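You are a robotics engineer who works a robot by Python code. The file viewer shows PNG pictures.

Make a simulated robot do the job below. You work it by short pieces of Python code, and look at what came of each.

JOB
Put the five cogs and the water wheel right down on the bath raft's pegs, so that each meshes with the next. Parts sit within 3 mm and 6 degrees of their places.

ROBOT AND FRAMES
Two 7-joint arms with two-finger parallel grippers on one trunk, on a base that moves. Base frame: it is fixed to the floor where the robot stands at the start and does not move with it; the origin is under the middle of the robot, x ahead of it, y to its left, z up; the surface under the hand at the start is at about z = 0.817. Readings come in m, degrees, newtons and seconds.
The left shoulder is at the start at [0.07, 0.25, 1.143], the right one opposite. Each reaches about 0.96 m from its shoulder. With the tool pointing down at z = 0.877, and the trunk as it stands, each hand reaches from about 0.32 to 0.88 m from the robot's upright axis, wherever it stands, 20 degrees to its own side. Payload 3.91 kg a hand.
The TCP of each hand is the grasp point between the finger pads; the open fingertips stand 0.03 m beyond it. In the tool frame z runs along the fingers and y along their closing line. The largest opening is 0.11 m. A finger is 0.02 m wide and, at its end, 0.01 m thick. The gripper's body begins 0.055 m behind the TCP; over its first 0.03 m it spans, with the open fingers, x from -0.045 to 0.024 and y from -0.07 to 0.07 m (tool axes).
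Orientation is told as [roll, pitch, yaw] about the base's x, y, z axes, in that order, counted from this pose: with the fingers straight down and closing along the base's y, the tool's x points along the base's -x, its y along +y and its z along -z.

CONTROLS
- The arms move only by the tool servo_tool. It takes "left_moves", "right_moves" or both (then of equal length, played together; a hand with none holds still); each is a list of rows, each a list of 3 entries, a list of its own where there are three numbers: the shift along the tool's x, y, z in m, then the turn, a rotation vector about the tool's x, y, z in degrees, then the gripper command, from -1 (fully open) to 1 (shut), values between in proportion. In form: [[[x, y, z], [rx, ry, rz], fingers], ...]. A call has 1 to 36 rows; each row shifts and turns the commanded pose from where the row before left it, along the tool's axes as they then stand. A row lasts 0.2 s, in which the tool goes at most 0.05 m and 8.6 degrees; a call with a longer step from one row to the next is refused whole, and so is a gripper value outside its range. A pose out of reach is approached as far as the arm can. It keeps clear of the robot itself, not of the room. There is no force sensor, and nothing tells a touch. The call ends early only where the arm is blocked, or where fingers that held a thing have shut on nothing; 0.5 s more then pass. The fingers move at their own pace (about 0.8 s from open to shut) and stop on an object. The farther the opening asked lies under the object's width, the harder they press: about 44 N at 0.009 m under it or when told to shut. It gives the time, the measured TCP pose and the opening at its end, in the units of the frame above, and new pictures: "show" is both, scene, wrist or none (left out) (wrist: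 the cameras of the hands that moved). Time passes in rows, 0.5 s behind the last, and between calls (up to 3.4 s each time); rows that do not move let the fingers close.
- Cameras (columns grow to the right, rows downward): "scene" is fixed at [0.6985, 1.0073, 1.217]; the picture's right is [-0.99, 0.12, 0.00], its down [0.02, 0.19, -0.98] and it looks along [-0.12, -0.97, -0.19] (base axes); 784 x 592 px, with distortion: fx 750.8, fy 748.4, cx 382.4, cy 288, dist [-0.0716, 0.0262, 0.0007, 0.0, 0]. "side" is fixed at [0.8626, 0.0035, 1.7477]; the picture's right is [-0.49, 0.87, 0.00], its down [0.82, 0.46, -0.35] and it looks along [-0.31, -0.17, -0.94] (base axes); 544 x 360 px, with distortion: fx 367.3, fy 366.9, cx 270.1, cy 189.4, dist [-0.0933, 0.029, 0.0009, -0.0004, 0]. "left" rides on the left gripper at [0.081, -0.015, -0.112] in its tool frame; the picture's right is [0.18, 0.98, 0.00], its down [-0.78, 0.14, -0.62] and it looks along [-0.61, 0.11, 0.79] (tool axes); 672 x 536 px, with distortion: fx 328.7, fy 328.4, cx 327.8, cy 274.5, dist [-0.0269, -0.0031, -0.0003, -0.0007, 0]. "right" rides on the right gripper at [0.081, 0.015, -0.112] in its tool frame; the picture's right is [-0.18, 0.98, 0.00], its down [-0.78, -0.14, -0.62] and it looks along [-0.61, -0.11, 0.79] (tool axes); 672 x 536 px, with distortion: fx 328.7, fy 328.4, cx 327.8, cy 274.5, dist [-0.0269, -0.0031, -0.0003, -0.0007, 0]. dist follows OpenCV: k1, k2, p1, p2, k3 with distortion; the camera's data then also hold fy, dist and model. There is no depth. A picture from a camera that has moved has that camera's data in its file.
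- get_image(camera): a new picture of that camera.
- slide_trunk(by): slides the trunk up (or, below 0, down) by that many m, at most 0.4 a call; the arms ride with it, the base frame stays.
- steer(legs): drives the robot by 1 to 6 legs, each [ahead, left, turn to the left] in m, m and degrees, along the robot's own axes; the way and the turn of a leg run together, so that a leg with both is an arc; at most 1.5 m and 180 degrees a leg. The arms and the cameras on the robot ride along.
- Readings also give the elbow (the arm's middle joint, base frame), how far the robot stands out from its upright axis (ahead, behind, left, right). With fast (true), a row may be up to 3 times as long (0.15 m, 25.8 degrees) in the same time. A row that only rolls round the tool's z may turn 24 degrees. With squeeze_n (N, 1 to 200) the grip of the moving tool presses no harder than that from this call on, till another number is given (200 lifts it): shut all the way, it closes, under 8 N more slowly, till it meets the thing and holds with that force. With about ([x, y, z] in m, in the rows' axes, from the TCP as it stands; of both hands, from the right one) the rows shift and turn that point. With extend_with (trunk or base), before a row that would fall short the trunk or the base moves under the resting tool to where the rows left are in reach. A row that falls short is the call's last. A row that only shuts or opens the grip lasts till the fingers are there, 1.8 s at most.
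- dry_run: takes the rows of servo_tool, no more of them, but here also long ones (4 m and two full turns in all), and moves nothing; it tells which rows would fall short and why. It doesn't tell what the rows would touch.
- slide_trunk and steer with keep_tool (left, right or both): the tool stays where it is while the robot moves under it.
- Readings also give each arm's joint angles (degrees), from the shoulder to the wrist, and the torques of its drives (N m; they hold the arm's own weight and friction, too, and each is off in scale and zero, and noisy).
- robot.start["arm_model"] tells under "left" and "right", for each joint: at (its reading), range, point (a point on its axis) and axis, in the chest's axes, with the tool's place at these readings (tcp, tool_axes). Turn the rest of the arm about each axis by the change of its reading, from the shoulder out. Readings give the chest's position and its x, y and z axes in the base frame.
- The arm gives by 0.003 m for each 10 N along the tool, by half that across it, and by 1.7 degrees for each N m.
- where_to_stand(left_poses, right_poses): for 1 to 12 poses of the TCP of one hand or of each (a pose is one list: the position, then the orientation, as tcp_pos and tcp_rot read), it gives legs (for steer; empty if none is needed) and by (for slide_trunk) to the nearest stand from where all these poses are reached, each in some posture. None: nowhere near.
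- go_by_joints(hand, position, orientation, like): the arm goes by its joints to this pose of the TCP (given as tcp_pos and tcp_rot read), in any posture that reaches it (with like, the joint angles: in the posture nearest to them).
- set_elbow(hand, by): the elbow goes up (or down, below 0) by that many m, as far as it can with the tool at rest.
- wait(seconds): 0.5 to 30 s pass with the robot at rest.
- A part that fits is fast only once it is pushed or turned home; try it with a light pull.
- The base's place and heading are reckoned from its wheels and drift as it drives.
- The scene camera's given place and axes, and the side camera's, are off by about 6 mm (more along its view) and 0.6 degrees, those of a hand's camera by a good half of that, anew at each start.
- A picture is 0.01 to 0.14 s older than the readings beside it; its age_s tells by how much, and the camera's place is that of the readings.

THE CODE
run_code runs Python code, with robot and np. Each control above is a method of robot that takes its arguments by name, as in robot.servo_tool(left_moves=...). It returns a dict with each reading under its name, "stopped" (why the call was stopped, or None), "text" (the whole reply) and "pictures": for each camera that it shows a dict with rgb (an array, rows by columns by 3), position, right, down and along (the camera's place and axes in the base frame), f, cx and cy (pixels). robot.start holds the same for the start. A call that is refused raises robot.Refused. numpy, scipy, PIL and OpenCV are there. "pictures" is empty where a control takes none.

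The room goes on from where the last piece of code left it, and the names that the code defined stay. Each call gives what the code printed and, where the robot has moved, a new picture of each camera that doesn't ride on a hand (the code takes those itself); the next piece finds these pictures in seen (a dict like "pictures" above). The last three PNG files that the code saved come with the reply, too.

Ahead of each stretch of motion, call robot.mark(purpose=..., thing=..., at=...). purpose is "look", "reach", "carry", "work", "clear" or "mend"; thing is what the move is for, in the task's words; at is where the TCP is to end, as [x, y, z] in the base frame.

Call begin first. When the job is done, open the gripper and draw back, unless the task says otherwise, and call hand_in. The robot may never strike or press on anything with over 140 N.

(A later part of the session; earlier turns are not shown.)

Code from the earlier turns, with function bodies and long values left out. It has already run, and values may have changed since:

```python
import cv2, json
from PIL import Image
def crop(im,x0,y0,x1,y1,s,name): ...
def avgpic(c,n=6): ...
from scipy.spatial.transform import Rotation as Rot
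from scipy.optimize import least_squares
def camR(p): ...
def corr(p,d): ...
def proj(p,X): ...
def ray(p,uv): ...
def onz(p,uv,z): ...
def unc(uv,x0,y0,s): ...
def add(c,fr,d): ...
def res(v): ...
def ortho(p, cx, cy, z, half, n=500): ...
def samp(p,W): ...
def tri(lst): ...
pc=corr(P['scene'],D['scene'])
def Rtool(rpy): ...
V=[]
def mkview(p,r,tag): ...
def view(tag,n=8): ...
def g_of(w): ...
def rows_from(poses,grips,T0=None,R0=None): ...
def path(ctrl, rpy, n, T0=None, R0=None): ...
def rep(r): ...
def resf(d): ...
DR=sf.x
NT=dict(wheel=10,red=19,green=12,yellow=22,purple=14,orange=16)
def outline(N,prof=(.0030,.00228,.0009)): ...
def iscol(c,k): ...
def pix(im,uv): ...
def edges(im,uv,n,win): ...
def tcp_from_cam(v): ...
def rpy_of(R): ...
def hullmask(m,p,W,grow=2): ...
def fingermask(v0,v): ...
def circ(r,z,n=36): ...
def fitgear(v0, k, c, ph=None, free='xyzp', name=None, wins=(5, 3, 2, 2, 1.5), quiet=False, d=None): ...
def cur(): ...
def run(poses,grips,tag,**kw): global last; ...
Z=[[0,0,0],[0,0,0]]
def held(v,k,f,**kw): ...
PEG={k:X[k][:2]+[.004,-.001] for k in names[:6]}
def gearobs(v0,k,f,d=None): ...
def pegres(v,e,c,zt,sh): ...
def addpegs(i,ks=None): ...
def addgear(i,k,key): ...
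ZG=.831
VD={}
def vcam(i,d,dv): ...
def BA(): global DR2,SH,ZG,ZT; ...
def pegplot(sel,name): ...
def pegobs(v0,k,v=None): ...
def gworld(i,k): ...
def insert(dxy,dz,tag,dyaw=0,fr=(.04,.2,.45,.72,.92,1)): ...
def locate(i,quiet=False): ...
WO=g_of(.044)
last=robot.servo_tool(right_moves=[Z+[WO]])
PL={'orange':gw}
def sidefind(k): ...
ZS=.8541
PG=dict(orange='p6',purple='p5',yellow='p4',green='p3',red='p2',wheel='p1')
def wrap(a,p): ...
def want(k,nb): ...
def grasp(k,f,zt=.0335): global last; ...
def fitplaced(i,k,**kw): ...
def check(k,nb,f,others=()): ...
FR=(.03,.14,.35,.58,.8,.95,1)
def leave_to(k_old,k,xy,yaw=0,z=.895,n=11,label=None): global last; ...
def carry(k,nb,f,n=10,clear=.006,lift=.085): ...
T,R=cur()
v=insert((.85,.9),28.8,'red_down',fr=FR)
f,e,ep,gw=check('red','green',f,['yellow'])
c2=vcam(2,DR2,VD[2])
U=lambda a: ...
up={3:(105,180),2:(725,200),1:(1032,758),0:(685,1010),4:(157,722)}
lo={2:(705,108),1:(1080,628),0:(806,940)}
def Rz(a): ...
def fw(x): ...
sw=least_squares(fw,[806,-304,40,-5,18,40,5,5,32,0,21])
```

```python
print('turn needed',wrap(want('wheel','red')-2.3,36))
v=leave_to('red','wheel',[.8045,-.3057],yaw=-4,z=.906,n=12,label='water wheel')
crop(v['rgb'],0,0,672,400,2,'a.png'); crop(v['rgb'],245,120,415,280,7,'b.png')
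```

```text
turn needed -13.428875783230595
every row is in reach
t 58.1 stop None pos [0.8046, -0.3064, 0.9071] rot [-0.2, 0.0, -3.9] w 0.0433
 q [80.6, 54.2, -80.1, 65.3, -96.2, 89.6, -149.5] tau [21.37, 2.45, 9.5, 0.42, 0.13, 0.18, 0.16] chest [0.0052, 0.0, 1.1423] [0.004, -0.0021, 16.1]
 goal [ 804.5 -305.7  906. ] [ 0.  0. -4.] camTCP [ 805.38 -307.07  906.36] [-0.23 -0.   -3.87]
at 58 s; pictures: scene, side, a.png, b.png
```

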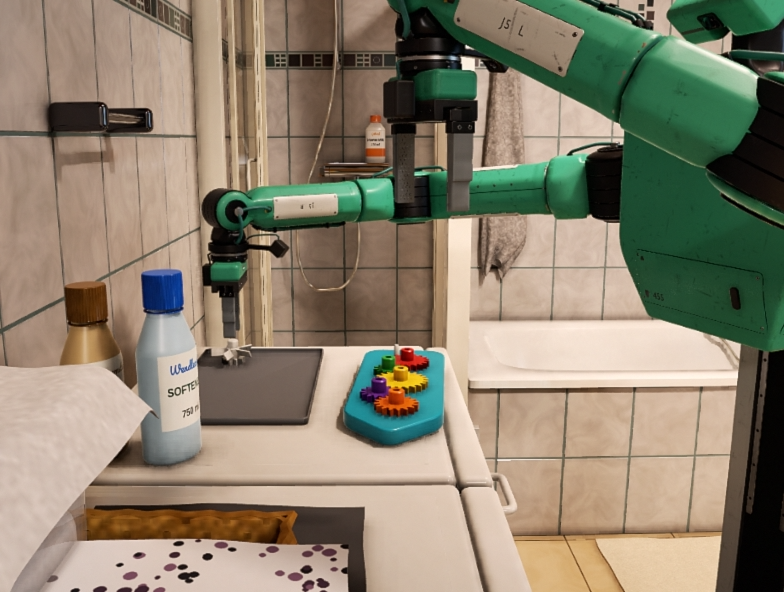

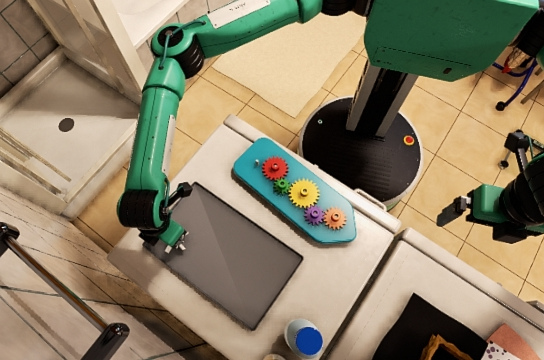

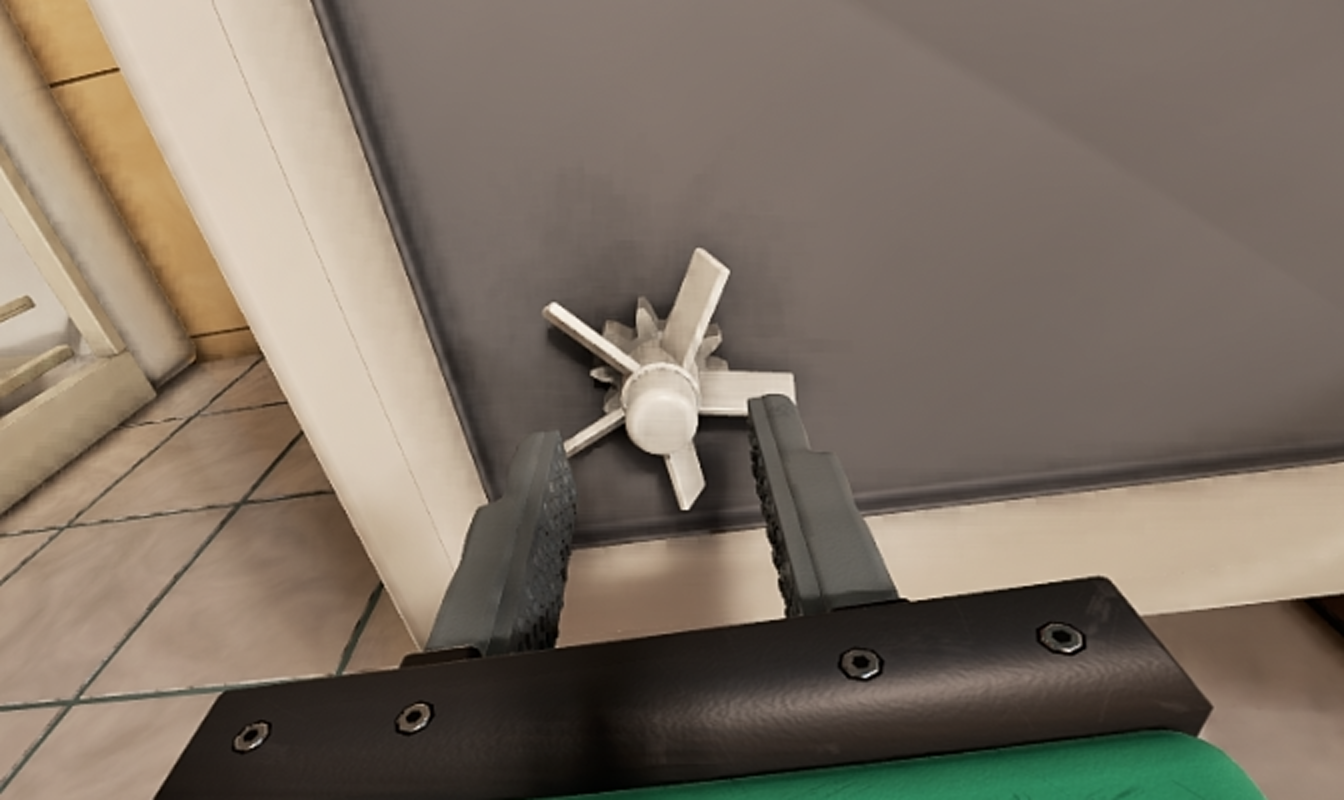

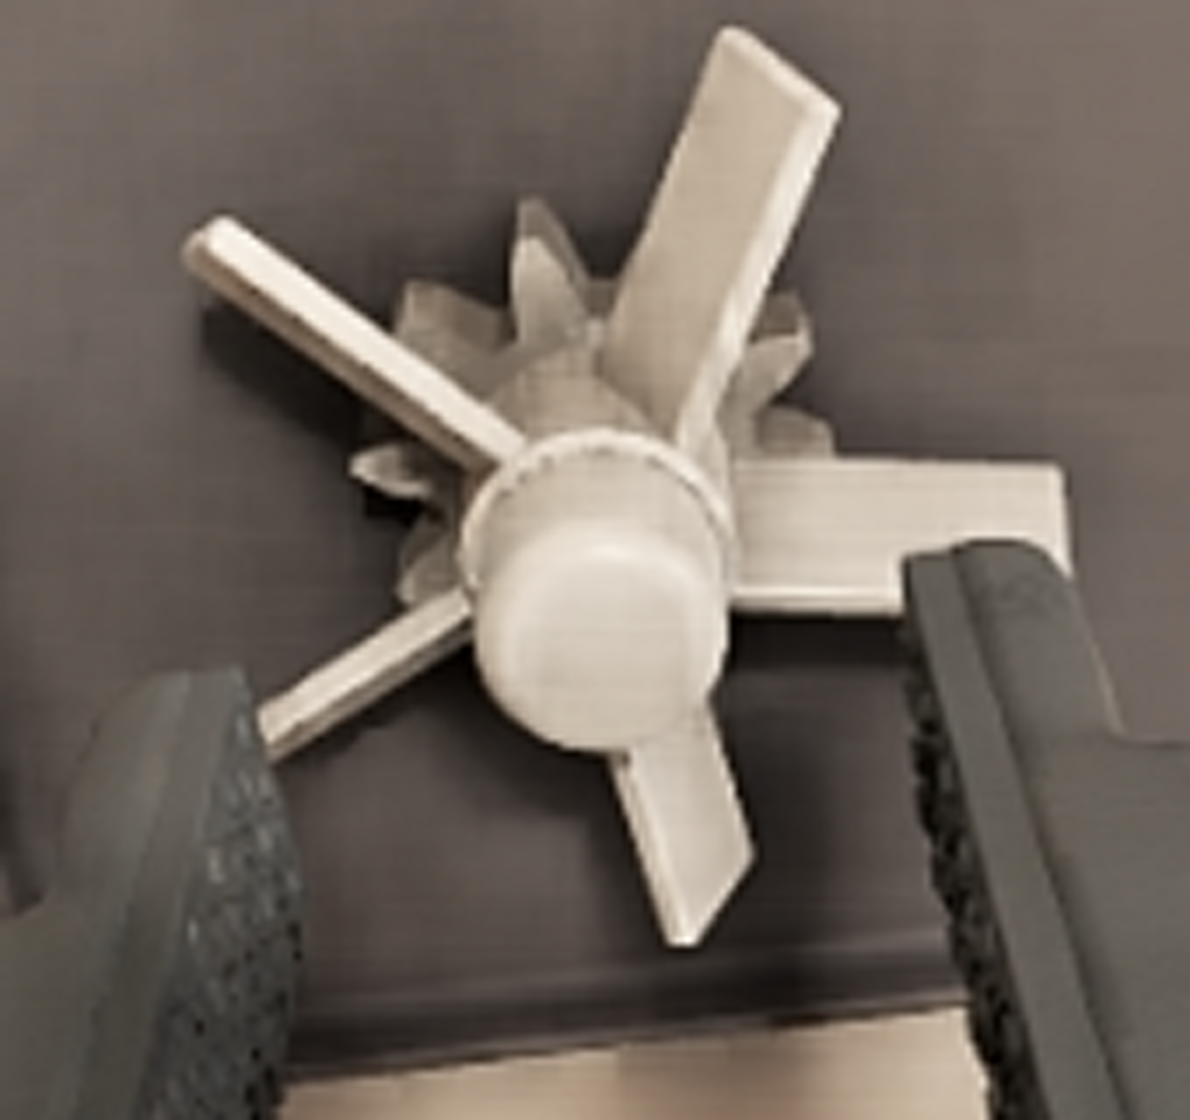

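```python
WS=np.array([38.5,10.2,7.,1.2,30.,9.7,30.5,0.,11.]) # vane radius, mid height, half width, half thick, pitch, knob r, knob top, vane phase, hub r
def wprims(s):
    pr=[]; a=np.radians(s[4]); u=np.array([0,-np.sin(a),np.cos(a)]); w=np.array([0,np.cos(a),np.sin(a)])
    b=np.array([[x,0,s[1]]+i*(s[2]-c1)*u+j*(s[3]-c2_)*w for x in(9,s[0]) for i in(-1,1) for j in(-1,1) for c1,c2_ in((0,.4),(.4,0))])
    for j in range(5): pr.append(b@Rz(72*j+s[7]).T)
    t=np.array([[np.sqrt(r*r-h*h),sg*h,z] for r,h in((13.3,3),(15.4,2.72),(17.5,2.2),(19.3,1.6),(20.95,.8)) for sg in(-1,1) for z in(0,-10)])
    for j in range(10): pr.append(t@Rz(36*j).T)
    pr.append(np.vstack([circ(13.3,0)[0],circ(13.3,-10)[0]])); pr.append(np.vstack([circ(s[8],0)[0],circ(s[8],17.3)[0]]))
    pr.append(np.vstack([circ(s[5],18)[0],circ(s[5],s[6]-2)[0],circ(s[5]-.6,s[6]-.6)[0],circ(s[5]-2,s[6])[0]])); return pr
def wR(q): return Rot.from_rotvec([q[4],q[5],0],degrees=True).as_matrix()@Rz(q[3])
def wW(q,s): return (np.vstack(wprims(s))@wR(q).T+q[:3])/1000
def wobs(v0,v,q,s,win):
    pr=wprims(s); off=np.r_[0,np.cumsum([len(p) for p in pr])]; uv=proj(v,wW(q,s)); fm=fingermask(v0,corr(v0,DR))
    H=[cv2.convexHull(uv[off[j]:off[j+1]].astype(np.float32),returnPoints=False)[:,0]+off[j] for j in range(len(pr))]; HP=[uv[h].astype(np.float32) for h in H]; L=[]
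    for j,h in enumerate(H):
        c=uv[h].mean(0)
        for a,b in zip(h,np.roll(h,-1)):
            d=uv[b]-uv[a]; l=np.linalg.norm(d)
            if l<1: continue
            n=np.array([d[1],-d[0]])/l; n*=np.sign(n@(uv[a]-c)); m=max(1,int(l/1.5))
            for t in (np.arange(m)+.5)/m:
                p=uv[a]+t*d; o=p+1.5*n
                if not(3<p[0]<668 and 3<p[1]<530) or fm[int(o[1]),int(o[0])] or fm[int(p[1]),int(p[0])]: continue
                if any(cv2.pointPolygonTest(HP[k],(float(p[0]),float(p[1])),True)>-1.5 for k in range(len(H)) if k!=j): continue
                L.append((a,b,t,*p,*n))
    L=np.array(L); e,g,ci,co_=edges(v['rgb'].astype(float),L[:,3:5],L[:,5:7],win); ok=g>9
    return L[ok,0].astype(int),L[ok,1].astype(int),L[ok,2:3],e[ok],L[ok,5:7]
def wres(v,q,s,o):
    uv=proj(v,wW(q,s)); return (((1-o[2])*uv[o[0]]+o[2]*uv[o[1]]-o[3])*o[4]).sum(1)
def wplot(v,q,s,o,name):
    uv=proj(v,wW(q,s)); p=(1-o[2])*uv[o[0]]+o[2]*uv[o[1]]; lo=np.maximum(uv.min(0)-12,0).astype(int); hi=(uv.max(0)+12).astype(int); S=int(1000/max(hi-lo))
    b=cv2.resize(v['rgb'][lo[1]:hi[1],lo[0]:hi[0]],None,fx=S,fy=S,interpolation=cv2.INTER_CUBIC)
    for u in p: cv2.circle(b,tuple(np.round((u-lo+.5)*S-.5).astype(int)),2,(255,0,255),-1)
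    Image.fromarray(b).save(name)
iw=len(V)-1; ids=[2,3,iw]; C={2:c2,3:vcam(3,DR2,VD[3]),iw:corr(V[iw],DR2)}
Q={i:np.array([806.6,-304.6,ZG*1000,2.3,0,0]) for i in ids}
for win in(4,3,2,1.5,1.5):
    O={i:wobs(V[i],C[i],Q[i],WS,win) for i in ids}
    def ff(x):
        s=np.r_[x[:8],11]; r=[]
        for j,i in enumerate(ids):
            q=x[8+6*j:14+6*j]; r+=[wres(C[i],q,s,O[i])/.5,[(q[2]-ZG*1000)/(.8 if i==iw else .2),q[4]/.1,q[5]/.1]]
        return np.concatenate(r)
    s_=least_squares(ff,np.r_[WS[:8],np.ravel([Q[i] for i in ids])],loss='soft_l1'); WS=np.r_[s_.x[:8],11]; Q={i:s_.x[8+6*j:14+6*j] for j,i in enumerate(ids)}
print(WS.round(2),Q,np.median(np.abs(s_.fun))*.5)
wplot(C[2],Q[2],WS,O[2],'b.png')
def fitwheel(v0,c,ph,name=None,wins=(4,3,2,1.5,1.5)):
    v=corr(v0,DR); q=np.r_[np.array(c)*1000,ph,-.3,.2]
    for j,win in enumerate(wins):
        o=wobs(v0,v,q,WS,win); s_=least_squares(lambda x:np.r_[wres(v,x,WS,o)/.4,(x[4:]-[-.3,.2])/(.1 if j<2 else 2)],q,loss='soft_l1' if j<2 else 'cauchy'); q=s_.x
    T,R=tcp_from_cam(v0); out=dict(c=q[:3]/1000,ph=q[3],tilt=q[4:6],tool=R.T@(q[:3]/1000-T),dph=q[3]-rpy_of(R)[2],cam=camR(v).T@(q[:3]/1000-v['position']),n=len(o[0]),mad=np.median(np.abs(s_.fun))*.4)
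    print(v0['tag'],'wheel',q.round(2),'n',out['n'],'mad %.2f'%out['mad'],'tool',(out['tool']*1000).round(2)); v0.setdefault('fits',{})['wheel']=out
    if name: wplot(v,q,WS,o,name)
    return out
f=fitwheel(V[iw],Q[iw][:3]/1000,Q[iw][3],'a.png')
```

```text
[38.19 10.55  6.94  1.46 28.05  9.65 31.65 -0.03 11.  ] {2: array([ 806.8021, -305.0003,  830.1099,    1.9419,    0.0954,    0.0044]), 3: array([ 806.9808, -305.0619,  830.408 ,    2.0294,    0.3236,   -0.0317]), 25: array([ 805.7689, -304.257 ,  830.3568,    2.2796,   -0.0184,    0.051 ])} 0.1235280673101061
wheel_above wheel [ 805.25 -305.29  830.27    2.08   -0.33    0.31] n 282 mad 0.12 tool [ 0.25  2.07 76.09]
at 58 s; pictures: b.png, a.png
```

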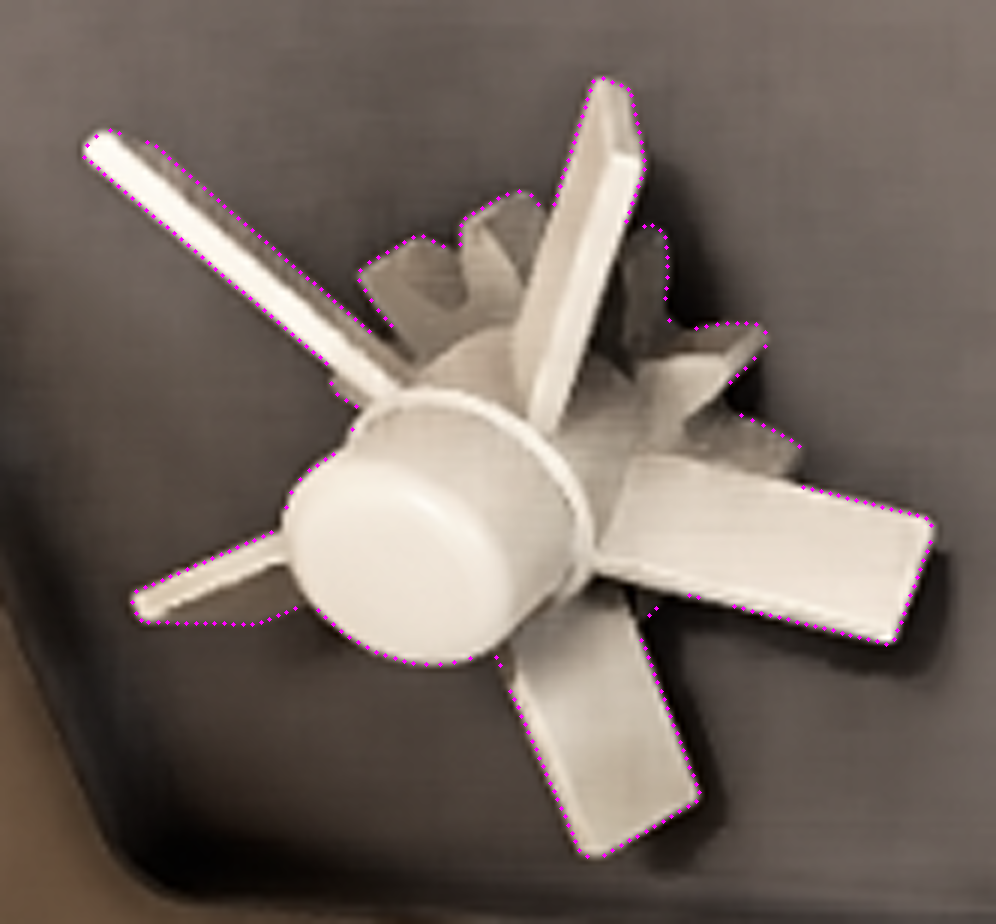

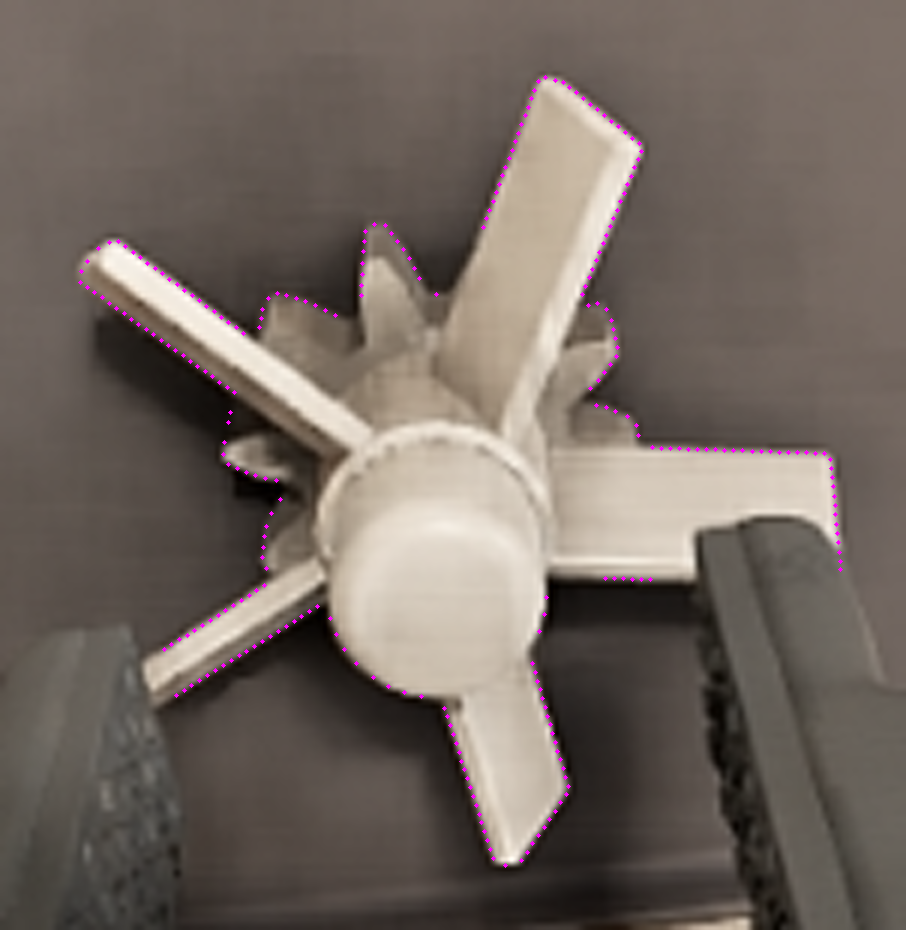

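```python
v=grasp('wheel',f,zt=.0503); T,R=cur(); f=fitwheel(v,T+R@[-.0006,.0011,.050],f['ph'],'c.png',wins=(6,5,3,2,1.5,1.5))
def wcheck(f):
    i=len(V)-1; v=V[i]; T,R=cur(); f=fitwheel(v,T+R@f['tool'],f['dph']+rpy_of(R)[2],'c.png'); VD[i]=np.array([0,-1.8,0,0,0,.1])
    for it in range(2):
        g={o:fitplaced(i,o,wins=(5,4,3,2,1.5)) for o in('red','green','yellow')}; offs={o:(g[o][0]-np.r_[PEG[PG[o]],ZS])*1000 for o in g}
        if it==0: VD[i][:3]-=np.mean(list(offs.values()),0)
    print(VD[i],offs,{o:round(wrap(g[o][1]-PL[o][1],360/NT[o]),2) for o in g}); PL['red']=(PL['red'][0],g['red'][1],g['red'][2])
    gw=gworld(i,'wheel'); e=(gw[0]-np.r_[PEG['p1'],ZS])*1000; print('ERR',e,'phase',wrap(gw[1]-want('wheel','red'),36),'tilt',gw[2])
    crop(v['rgb'],0,0,672,400,2,'a.png'); u=proj(pc,np.r_[PEG['p1'],.875])[0].astype(int); crop(avgpic('scene',2)[0]['rgb'],u[0]-40,u[1]-35,u[0]+40,u[1]+35,11,'b.png')
    return f
if .014<last['right_gripper_width']<.022 and f['mad']<.25 and abs(f['tool'][1]-.0011)<.0007 and np.abs(f['tilt']).max()<2:
    carry('wheel','red',f,n=12); f=wcheck(f)
```

```text
t 60.3 stop None pos [0.8031, -0.3048, 0.8825] rot [-0.1, -0.1, -3.9] w 0.0173
 q [78.4, 54.0, -80.3, 65.2, -96.5, 87.2, -149.4] tau [20.36, 3.2, 9.19, 0.51, 0.11, -0.02, 0.21] chest [0.0051, 0.0, 1.1424] [0.004, -0.0021, 16.1]
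wheel_grip wheel [ 804.6  -304.41  829.39    2.05   -0.34    0.34] n 220 mad 0.12 tool [-1.16  1.15 51.1 ]
yaw -17.130048786631292
t 63.1 stop None pos [0.5213, -0.2238, 0.9334] rot [0.1, -0.1, -17.1] w 0.0173
 q [76.7, 75.6, -78.3, 126.9, -93.6, 90.8, -96.0] tau [11.91, 3.54, 9.29, -0.53, 0.09, 0.07, 0.1] chest [0.0048, 0.0005, 1.1422] [0.004, -0.0021, 16.1]
 goal [ 521.7783 -225.489   933.7468] [  0.     0.   -17.13] camTCP [ 521.97 -224.71  932.26] [  0.05  -0.12 -17.24]
wheel_over wheel [ 523.52 -223.96  881.24  -11.31   -0.15    0.21] n 225 mad 0.12 tool [-1.15  1.14 51.03]
wheel_over red c [ 512.76 -173.24  853.19] ph 10.16 tilt [0. 0.] h 18.00 e -0.04 n 251 / 276 mad 0.16 tool [24.21 46.37 79.06]
wheel_over green c [ 549.62 -132.29  852.98] ph 2.31 tilt [0. 0.] h 18.00 e -0.15 n 155 / 192 mad 0.12 tool [ 1.15 96.4  79.35]
wheel_over yellow c [538.8  -72.37 853.1 ] ph 13.88 tilt [0. 0.] h 18.00 e -0.12 n 239 / 312 mad 0.13 tool [ 29.24 150.42  79.22]
wheel_over red c [ 512.77 -173.24  853.18] ph 10.14 tilt [0. 0.] h 18.00 e -0.05 n 251 / 276 mad 0.16 tool [24.21 46.37 79.07]
wheel_over green c [ 549.62 -132.3   852.99] ph 2.31 tilt [0. 0.] h 18.00 e -0.15 n 155 / 192 mad 0.14 tool [ 1.15 96.39 79.34]
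wheel_over yellow c [538.79 -72.38 853.11] ph 13.88 tilt [0. 0.] h 18.00 e -0.12 n 239 / 312 mad 0.13 tool [ 29.24 150.41  79.21]
[-1.1525 -2.0463  0.5179  0.      0.      0.1   ] {'red': array([ 0.1894, -0.2421, -0.1502]), 'green': array([ 0.1714, -0.1302, -0.0689]), 'yellow': array([-0.361 ,  0.369 ,  0.2239])} {'red': np.float64(0.09), 'green': np.float64(-0.17), 'yellow': np.float64(-0.01)}
ERR [ 0.147  -0.5515 27.7638] phase 0.24773810316146694 tilt [0.0577 0.0176]
at 63 s; pictures: scene, side, c.png, a.png, b.png
```

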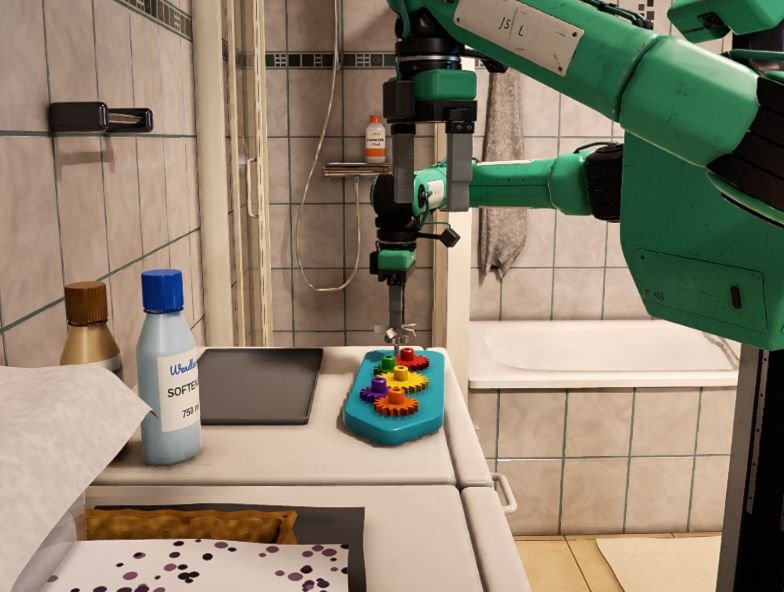

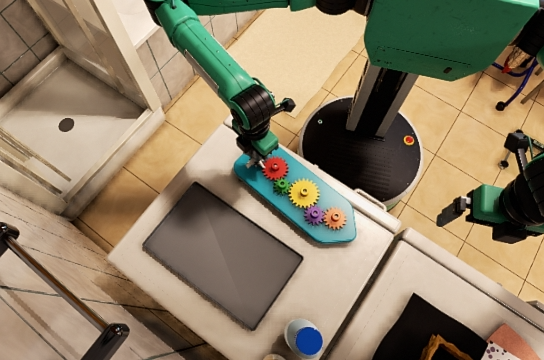

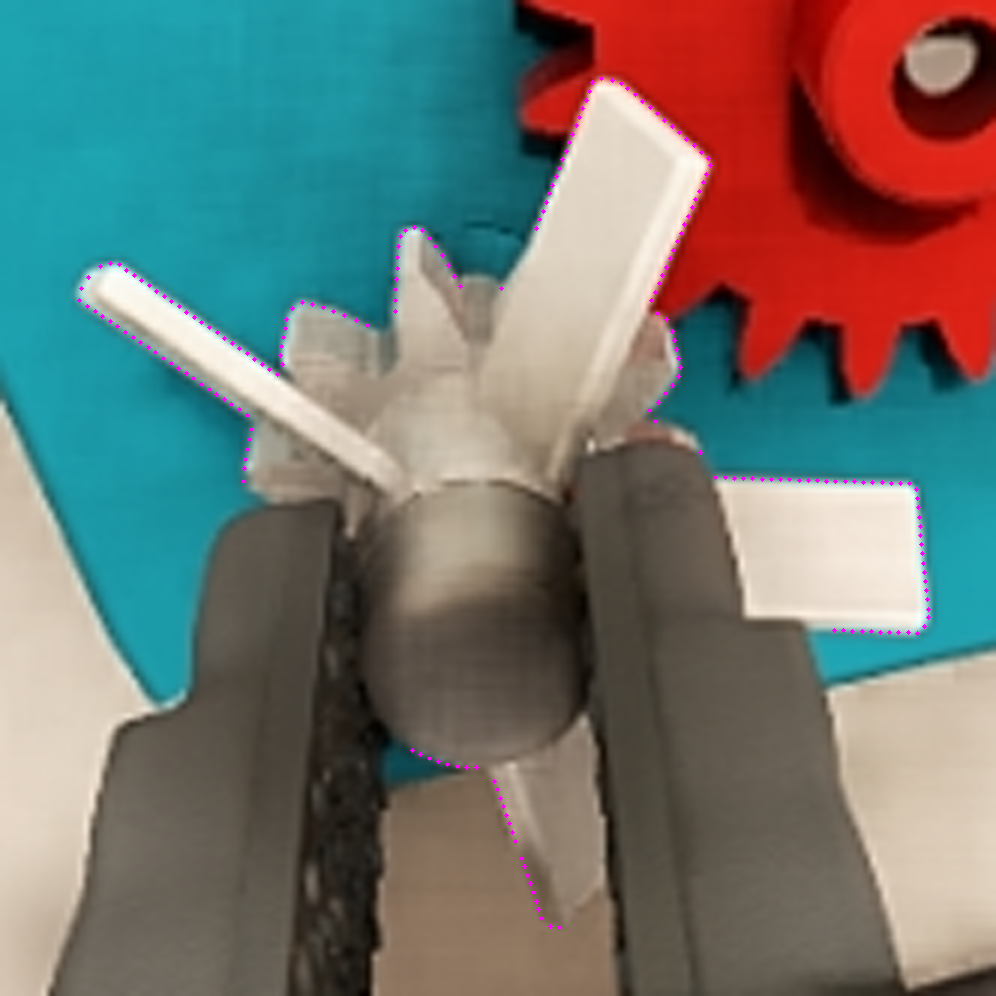

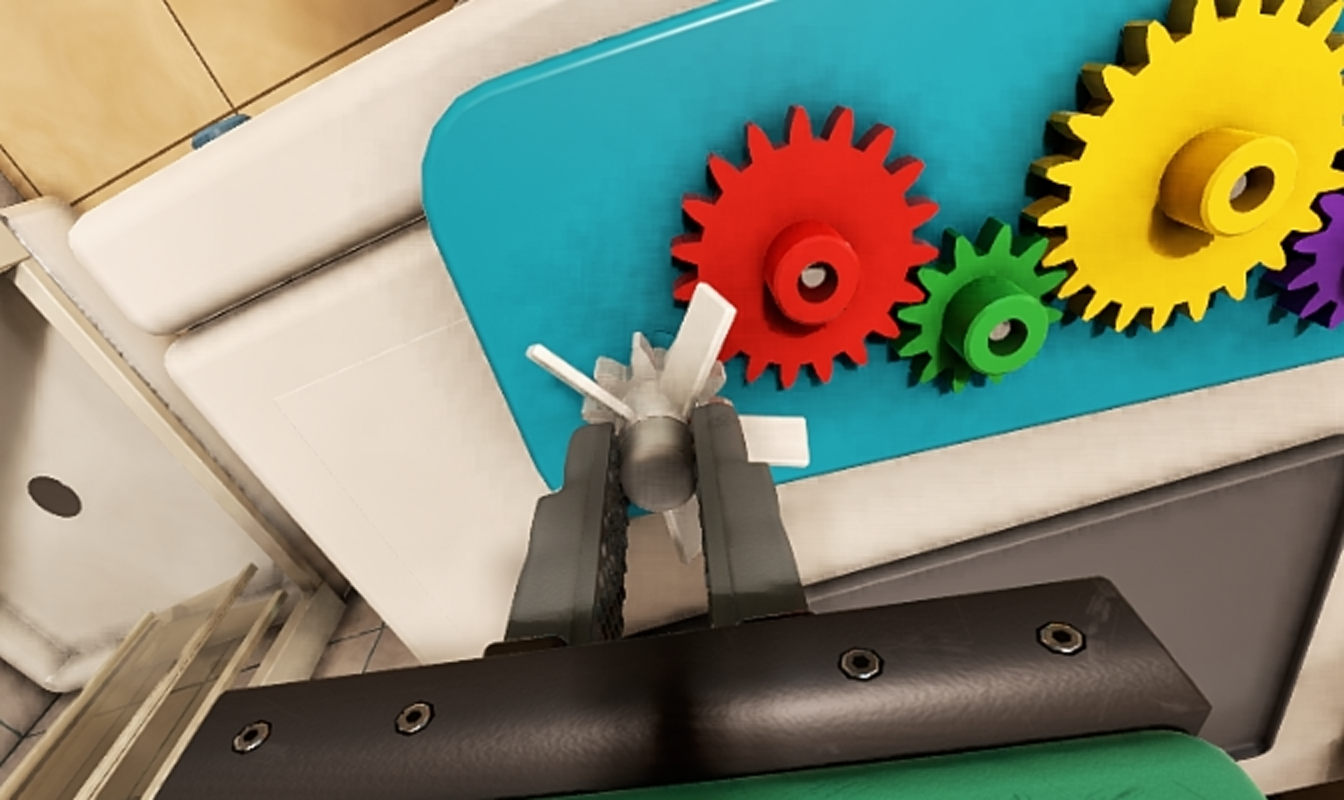

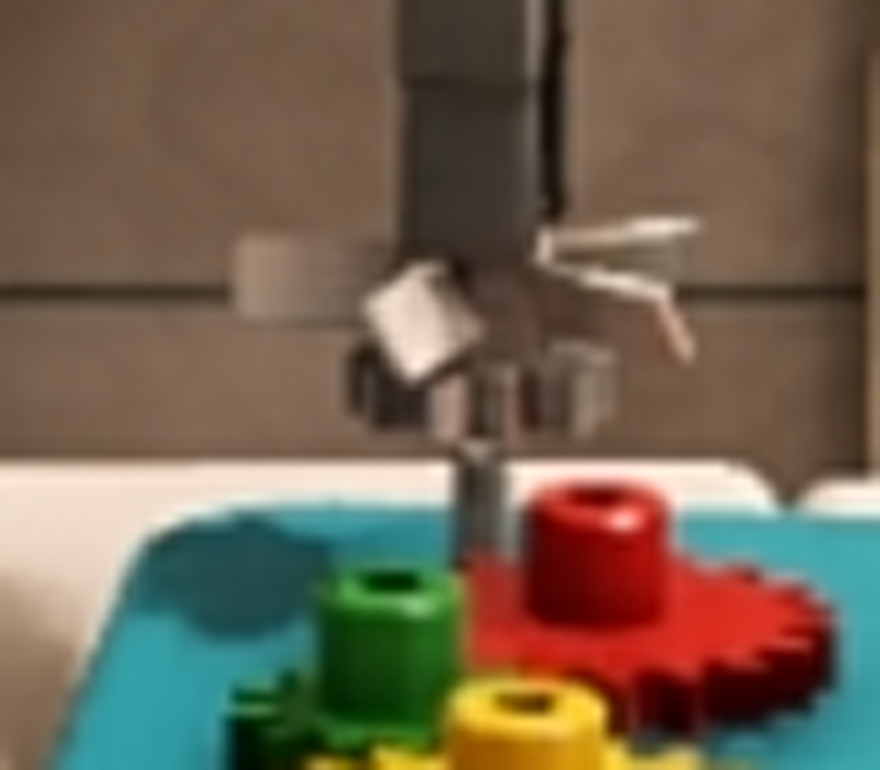

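```python
v=insert((-.1,.45),28.6,'wheel_down',dyaw=-.2,fr=FR); f=wcheck(f)
```

```text
t 64.8 stop None pos [0.523, -0.2228, 0.9057] rot [0.2, 0.0, -17.7] w 0.0173
 q [73.7, 75.4, -79.7, 126.4, -96.7, 87.7, -95.7] tau [10.94, 4.39, 9.19, 0.63, 0.11, 0.1, 0.08] chest [0.0048, 0.0007, 1.1422] [0.004, -0.0021, 16.1]
 goal [ 521.8705 -224.2621  903.6597] [  0.05  -0.12 -17.44] camTCP [ 521.58 -224.63  904.39] [  0.07  -0.   -17.66]
wheel_down wheel [ 523.1  -223.86  853.21  -11.75   -0.03    0.35] n 221 mad 0.12 tool [-1.21  1.13 51.18]
wheel_down red c [ 512.11 -173.55  853.05] ph 10.25 tilt [0. 0.] h 18.00 e -0.13 n 235 / 276 mad 0.13 tool [24.53 45.73 51.4 ]
wheel_down green c [ 548.9  -132.61  852.68] ph 2.42 tilt [0. 0.] h 18.00 e -0.18 n 152 / 192 mad 0.18 tool [ 1.88 95.91 51.83]
wheel_down yellow c [538.43 -72.3  852.06] ph 13.90 tilt [0. 0.] h 18.00 e -0.07 n 168 / 312 mad 0.18 tool [ 30.16 150.2   52.52]
wheel_down red c [ 512.1  -173.55  853.06] ph 10.24 tilt [0. 0.] h 18.00 e -0.13 n 233 / 276 mad 0.13 tool [24.54 45.73 51.38]
wheel_down green c [ 548.94 -132.59  852.62] ph 2.40 tilt [0. 0.] h 18.00 e -0.18 n 151 / 192 mad 0.18 tool [ 1.85 95.93 51.89]
wheel_down yellow c [538.45 -72.27 852.01] ph 13.90 tilt [0. 0.] h 18.00 e -0.06 n 168 / 312 mad 0.18 tool [ 30.15 150.23  52.56]
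[-0.4935 -1.7601  1.0173  0.      0.      0.1   ] {'red': array([ 0.0984, -0.3723,  0.2336]), 'green': array([ 0.0742, -0.2459,  0.0578]), 'yellow': array([-0.1254,  0.6677, -0.3762])} {'red': np.float64(0.1), 'green': np.float64(-0.08), 'yellow': np.float64(0.01)}
ERR [ 0.3949 -0.1741  0.2345] phase 0.005853182443274818 tilt [0.1753 0.1579]
at 65 s; pictures: scene, side, c.png, a.png, b.png
```

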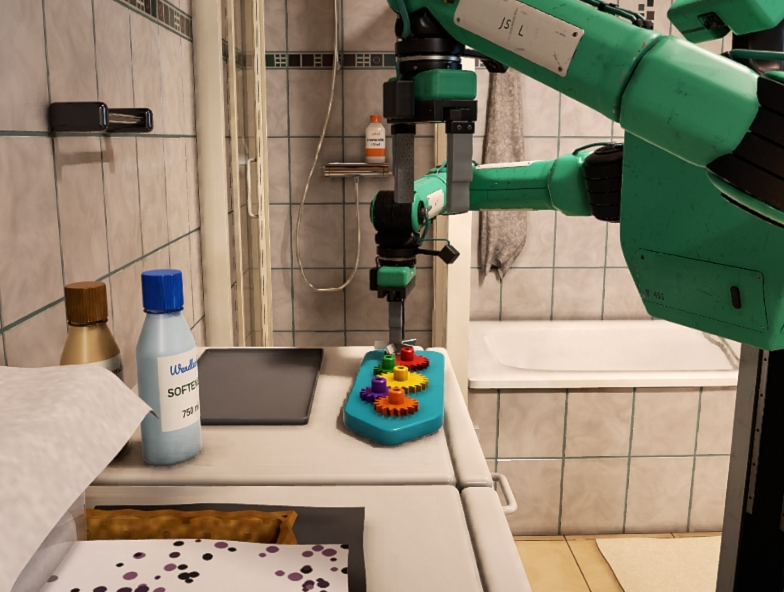

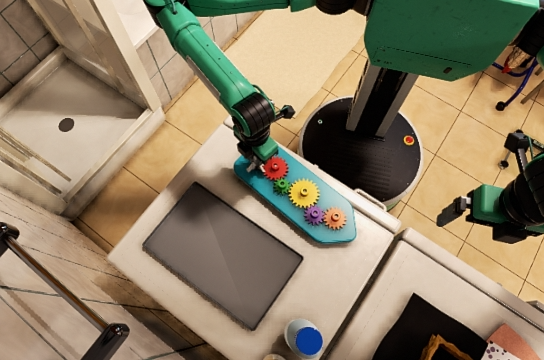

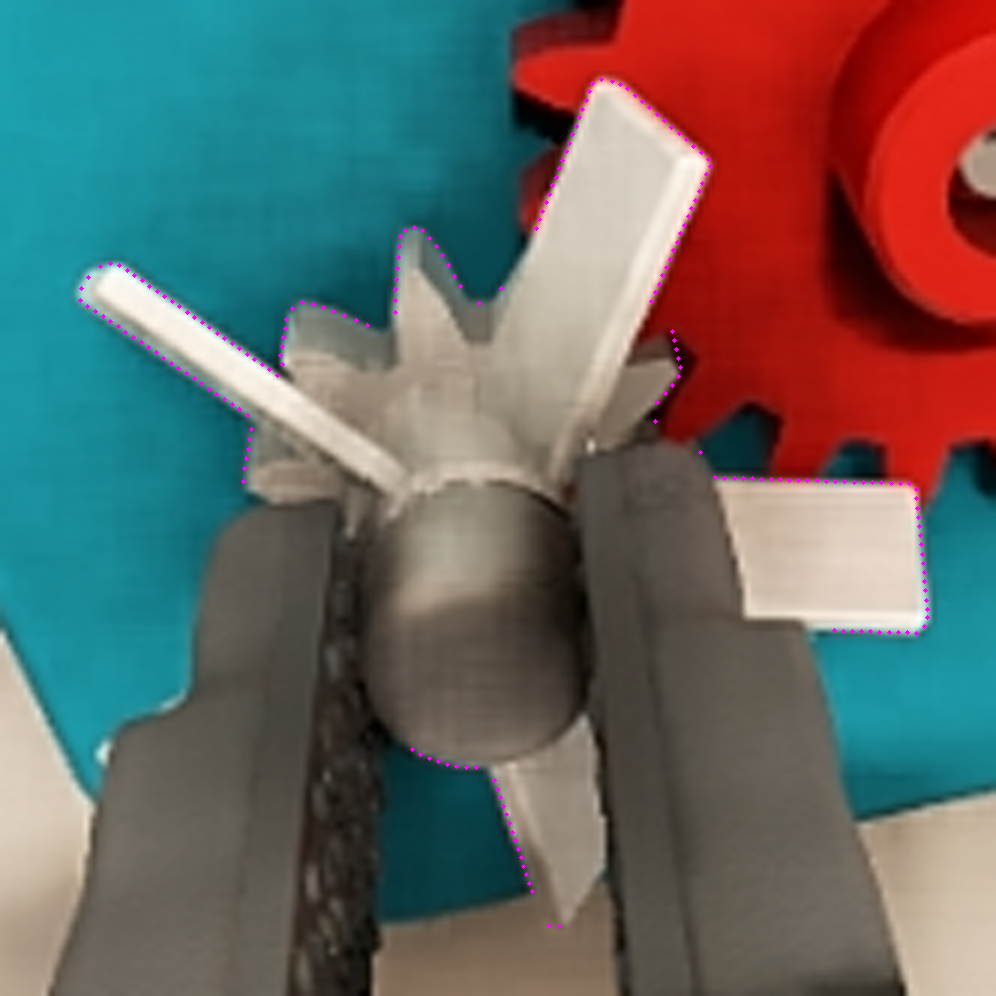

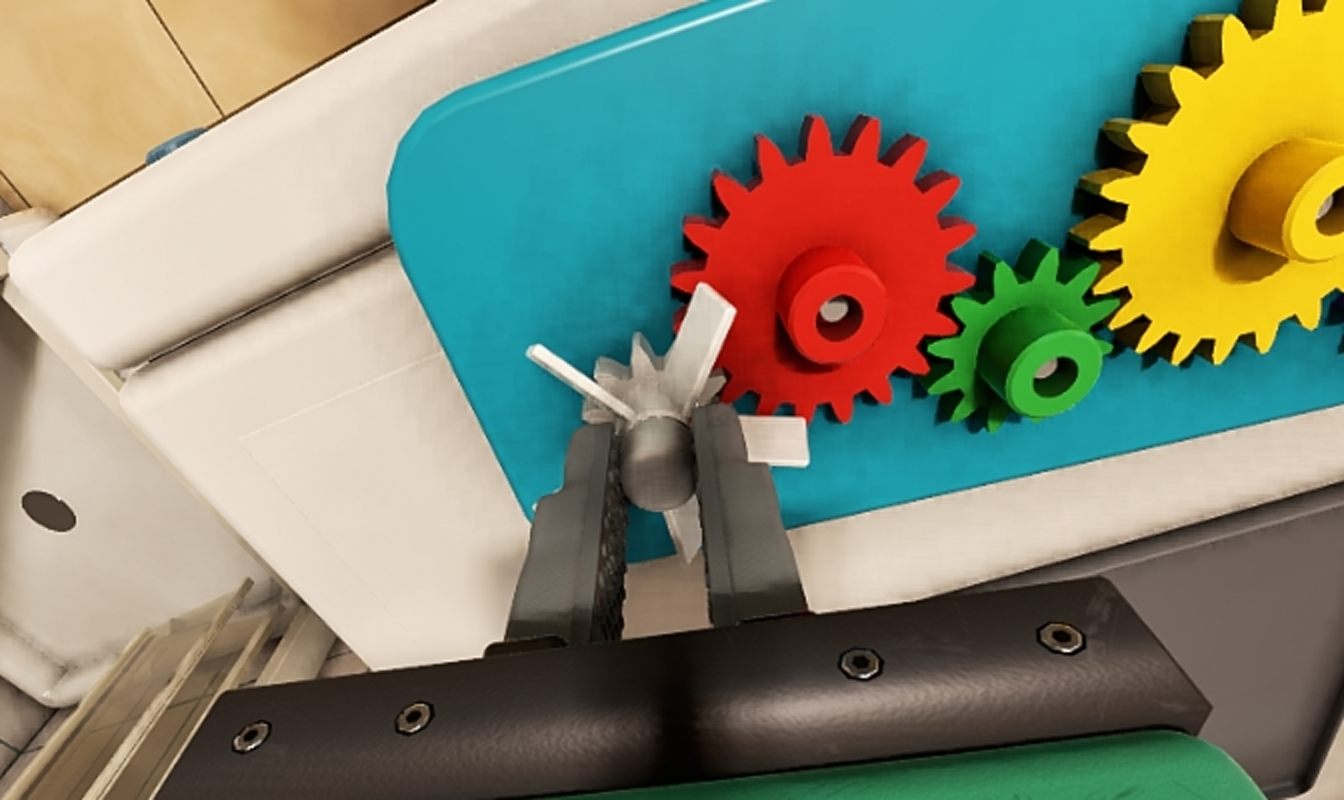

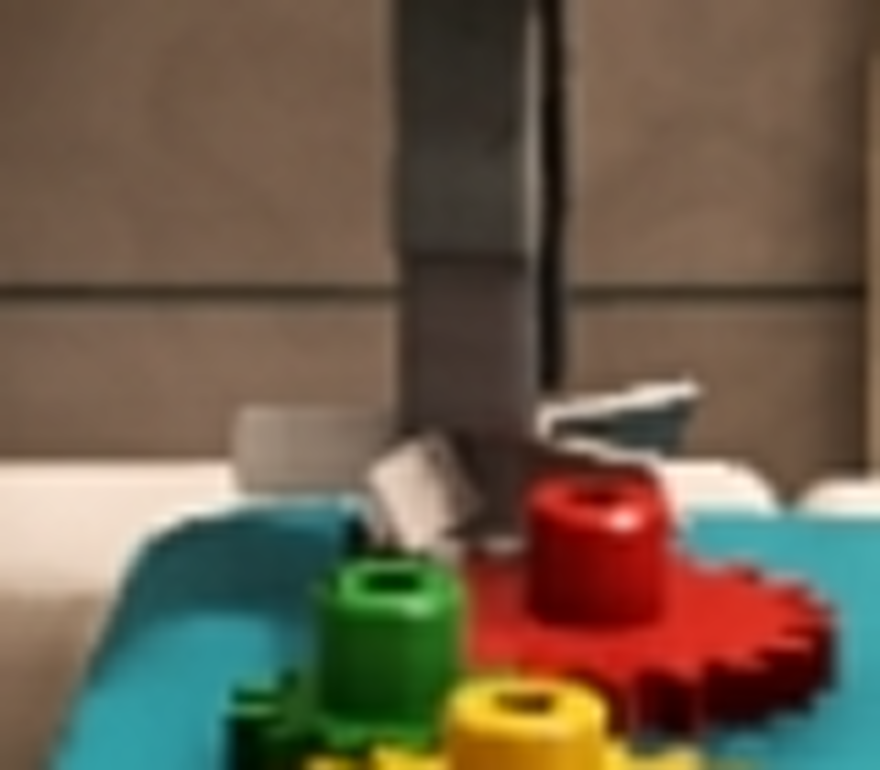

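```python
T,R=cur(); goal=np.array([.575,-.17,1.04])
robot.mark(purpose='clear',thing='water wheel',at=goal.tolist())
last=robot.servo_tool(right_moves=[Z+[WO]]); assert last['right_gripper_width']>.038
v=run(path([T+[0,0,.09],goal],[0,0,-12],7,T,R),[WO,WO]+[-1]*5,'final'); i=len(V)-1
VD[i]=np.array([-.8,-1.5,0,0,0,.1]); ks=['red','green','yellow','purple','orange']
for it in range(2):
    g={o:fitplaced(i,o,wins=(3,2,2,1.5),free='xyzpab' if it else 'xyp',quiet=not it) for o in ks}
    if it==0: VD[i][:3]-=np.mean([(g[o][0]-np.r_[PEG[PG[o]],ZS])*1000 for o in ks],0)
fitwheel(v,f['c'],f['ph']); g['wheel']=gworld(i,'wheel'); order=['wheel']+ks
for o in order: PL[o]=(np.r_[PEG[PG[o]],ZS],g[o][1],g[o][2]); print(o,'off mm',((g[o][0]-PL[o][0])*1000).round(2),'tilt',g[o][2].round(2))
for a,b in zip(order,order[1:]): print(a,b,'mesh phase err %.2f'%wrap(g[a][1]-want(a,b),360/NT[a]),'dist %.1f vs %.2f'%(1000*np.linalg.norm((g[a][0]-g[b][0])[:2]),1.75*(NT[a]+NT[b])))
Image.fromarray(ortho(vcam(i,DR2,VD[i]),.545,-.10,ZS,.18,1440)[420:1020]).save('a.png')
crop(avgpic('scene',2)[0]['rgb'],335,325,455,450,8,'b.png')
```

```text
t 67.3 stop None pos [0.5759, -0.1695, 1.0402] rot [0.1, 0.1, -11.8] w 0.1099
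 q [89.5, 62.7, -74.5, 115.3, -83.8, 103.5, -98.9] tau [15.66, -0.21, 9.92, -1.03, 0.08, 0.07, 0.18] chest [0.0042, 0.0005, 1.1403] [0.004, -0.0021, 16.1]
 goal [ 575. -170. 1040.] [  0.   0. -12.] camTCP [ 575.37 -170.83 1041.11] [ -0.07   0.08 -11.93]
final red c [ 511.48 -175.19  854.2 ] ph 10.11 tilt [-0.04  0.53] h 18.00 e 0.06 n 195 / 276 mad 0.08 tool [ 61.35 -17.24 187.02]
final green c [ 548.62 -134.3   852.33] ph 2.22 tilt [-0.26  0.31] h 18.00 e -0.06 n 183 / 192 mad 0.11 tool [ 33.46  30.45 188.79]
final yellow c [537.7  -74.18 853.61] ph 13.97 tilt [-0.22  0.13] h 18.00 e 0.01 n 230 / 312 mad 0.12 tool [ 56.58  87.01 187.46]
final purple c [577.36 -23.59 852.53] ph 20.60 tilt [-0.53  0.27] h 18.00 e -0.07 n 197 / 216 mad 0.09 tool [ 28.23 144.7  188.44]
final orange c [558.97  26.33 852.95] ph 19.98 tilt [-0.45  0.17] h 18.00 e -0.03 n 149 / 240 mad 0.09 tool [ 56.55 189.74 188.  ]
final wheel [ 522.35 -225.88  853.03  -11.8    -0.31   -0.07] n 235 mad 0.12 tool [ 40.25 -64.58 188.22]
wheel off mm [ 0.36 -0.69 -1.33] tilt [-0.09 -0.24]
red off mm [ 0.2  -0.52 -0.  ] tilt [0.18 0.36]
green off mm [ 0.48 -0.45 -1.61] tilt [-0.04  0.14]
yellow off mm [-0.15  0.25 -0.12] tilt [ 0.   -0.04]
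purple off mm [ 0.1   0.71 -0.9 ] tilt [-0.31  0.1 ]
orange off mm [-0.21  0.45 -0.34] tilt [-0.23  0.  ]
wheel red mesh phase err -0.30 dist 51.8 vs 50.75
red green mesh phase err -0.36 dist 55.2 vs 54.25
green yellow mesh phase err -0.02 dist 61.1 vs 59.50
yellow purple mesh phase err -0.46 dist 64.3 vs 63.00
purple orange mesh phase err 0.98 dist 53.2 vs 52.50
at 67 s; pictures: scene, side, a.png, b.png
```

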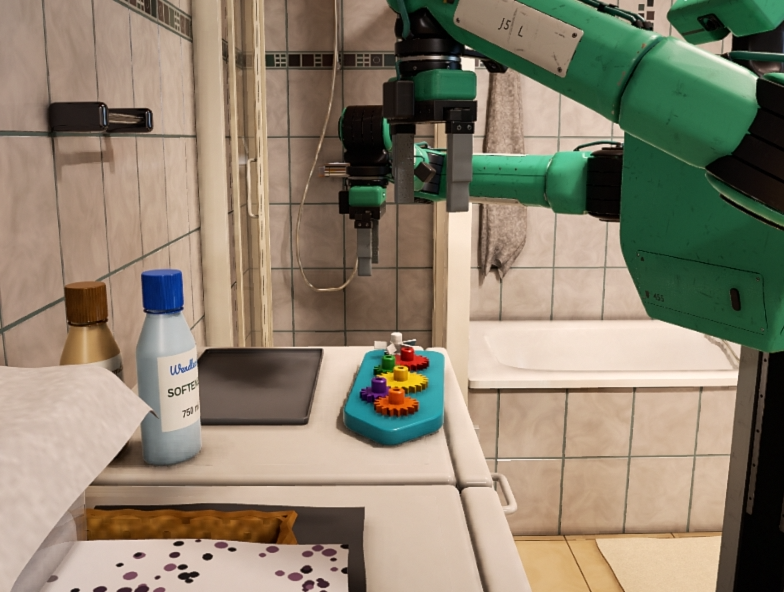

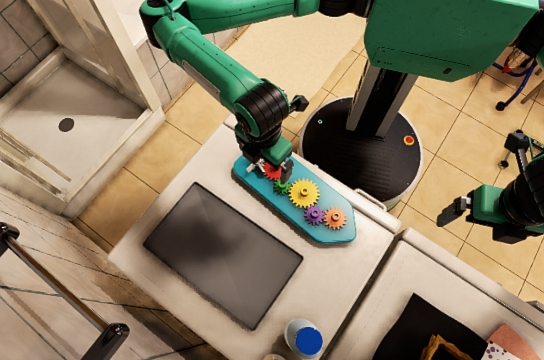

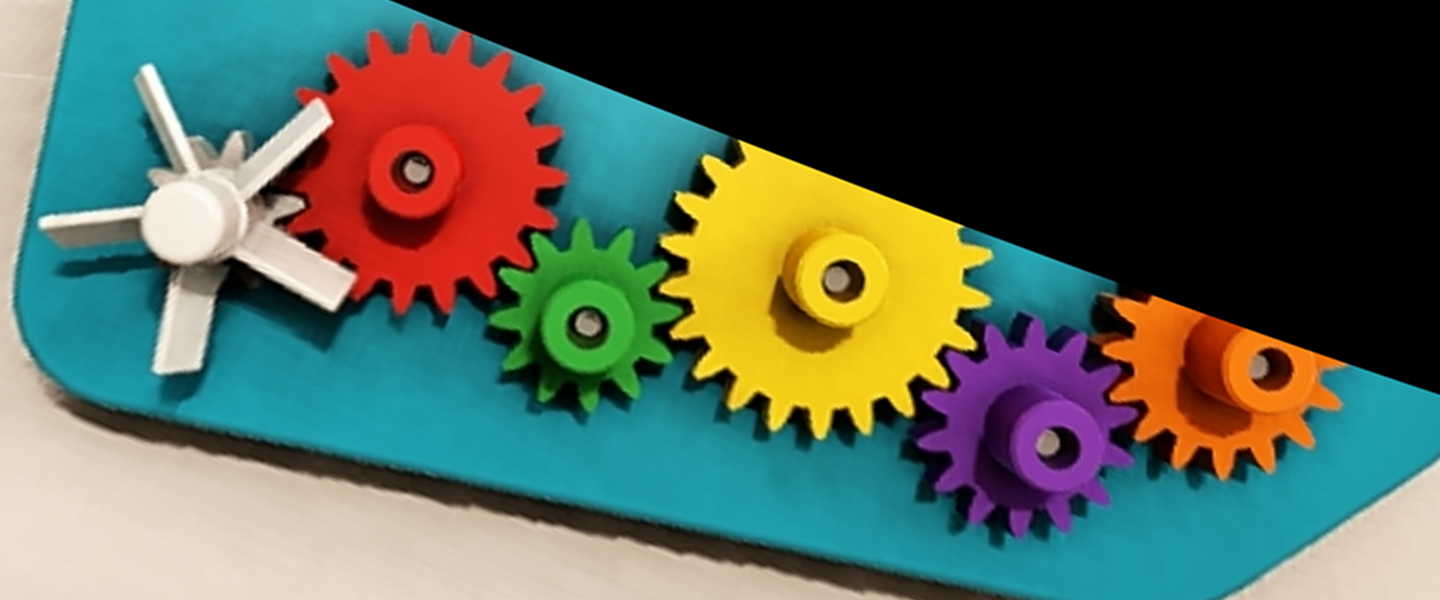

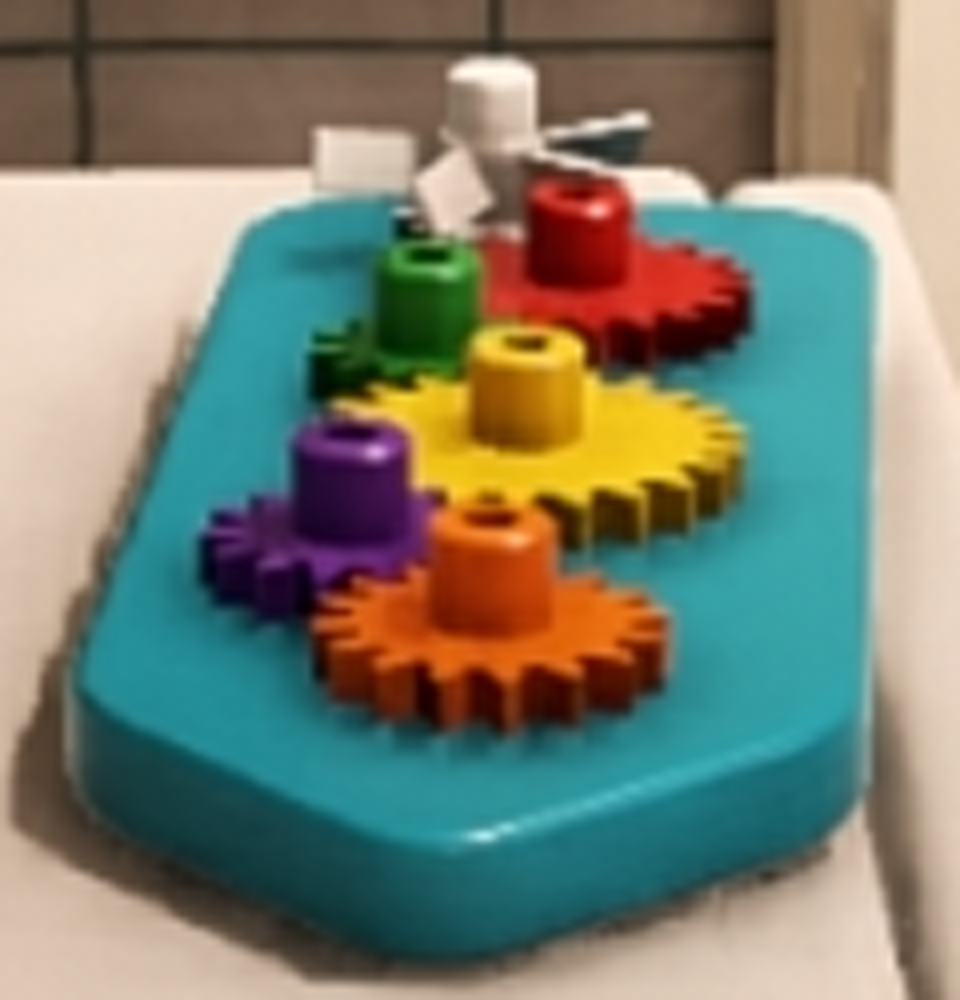

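Request:
hand_in()

```text
Handed in.
```

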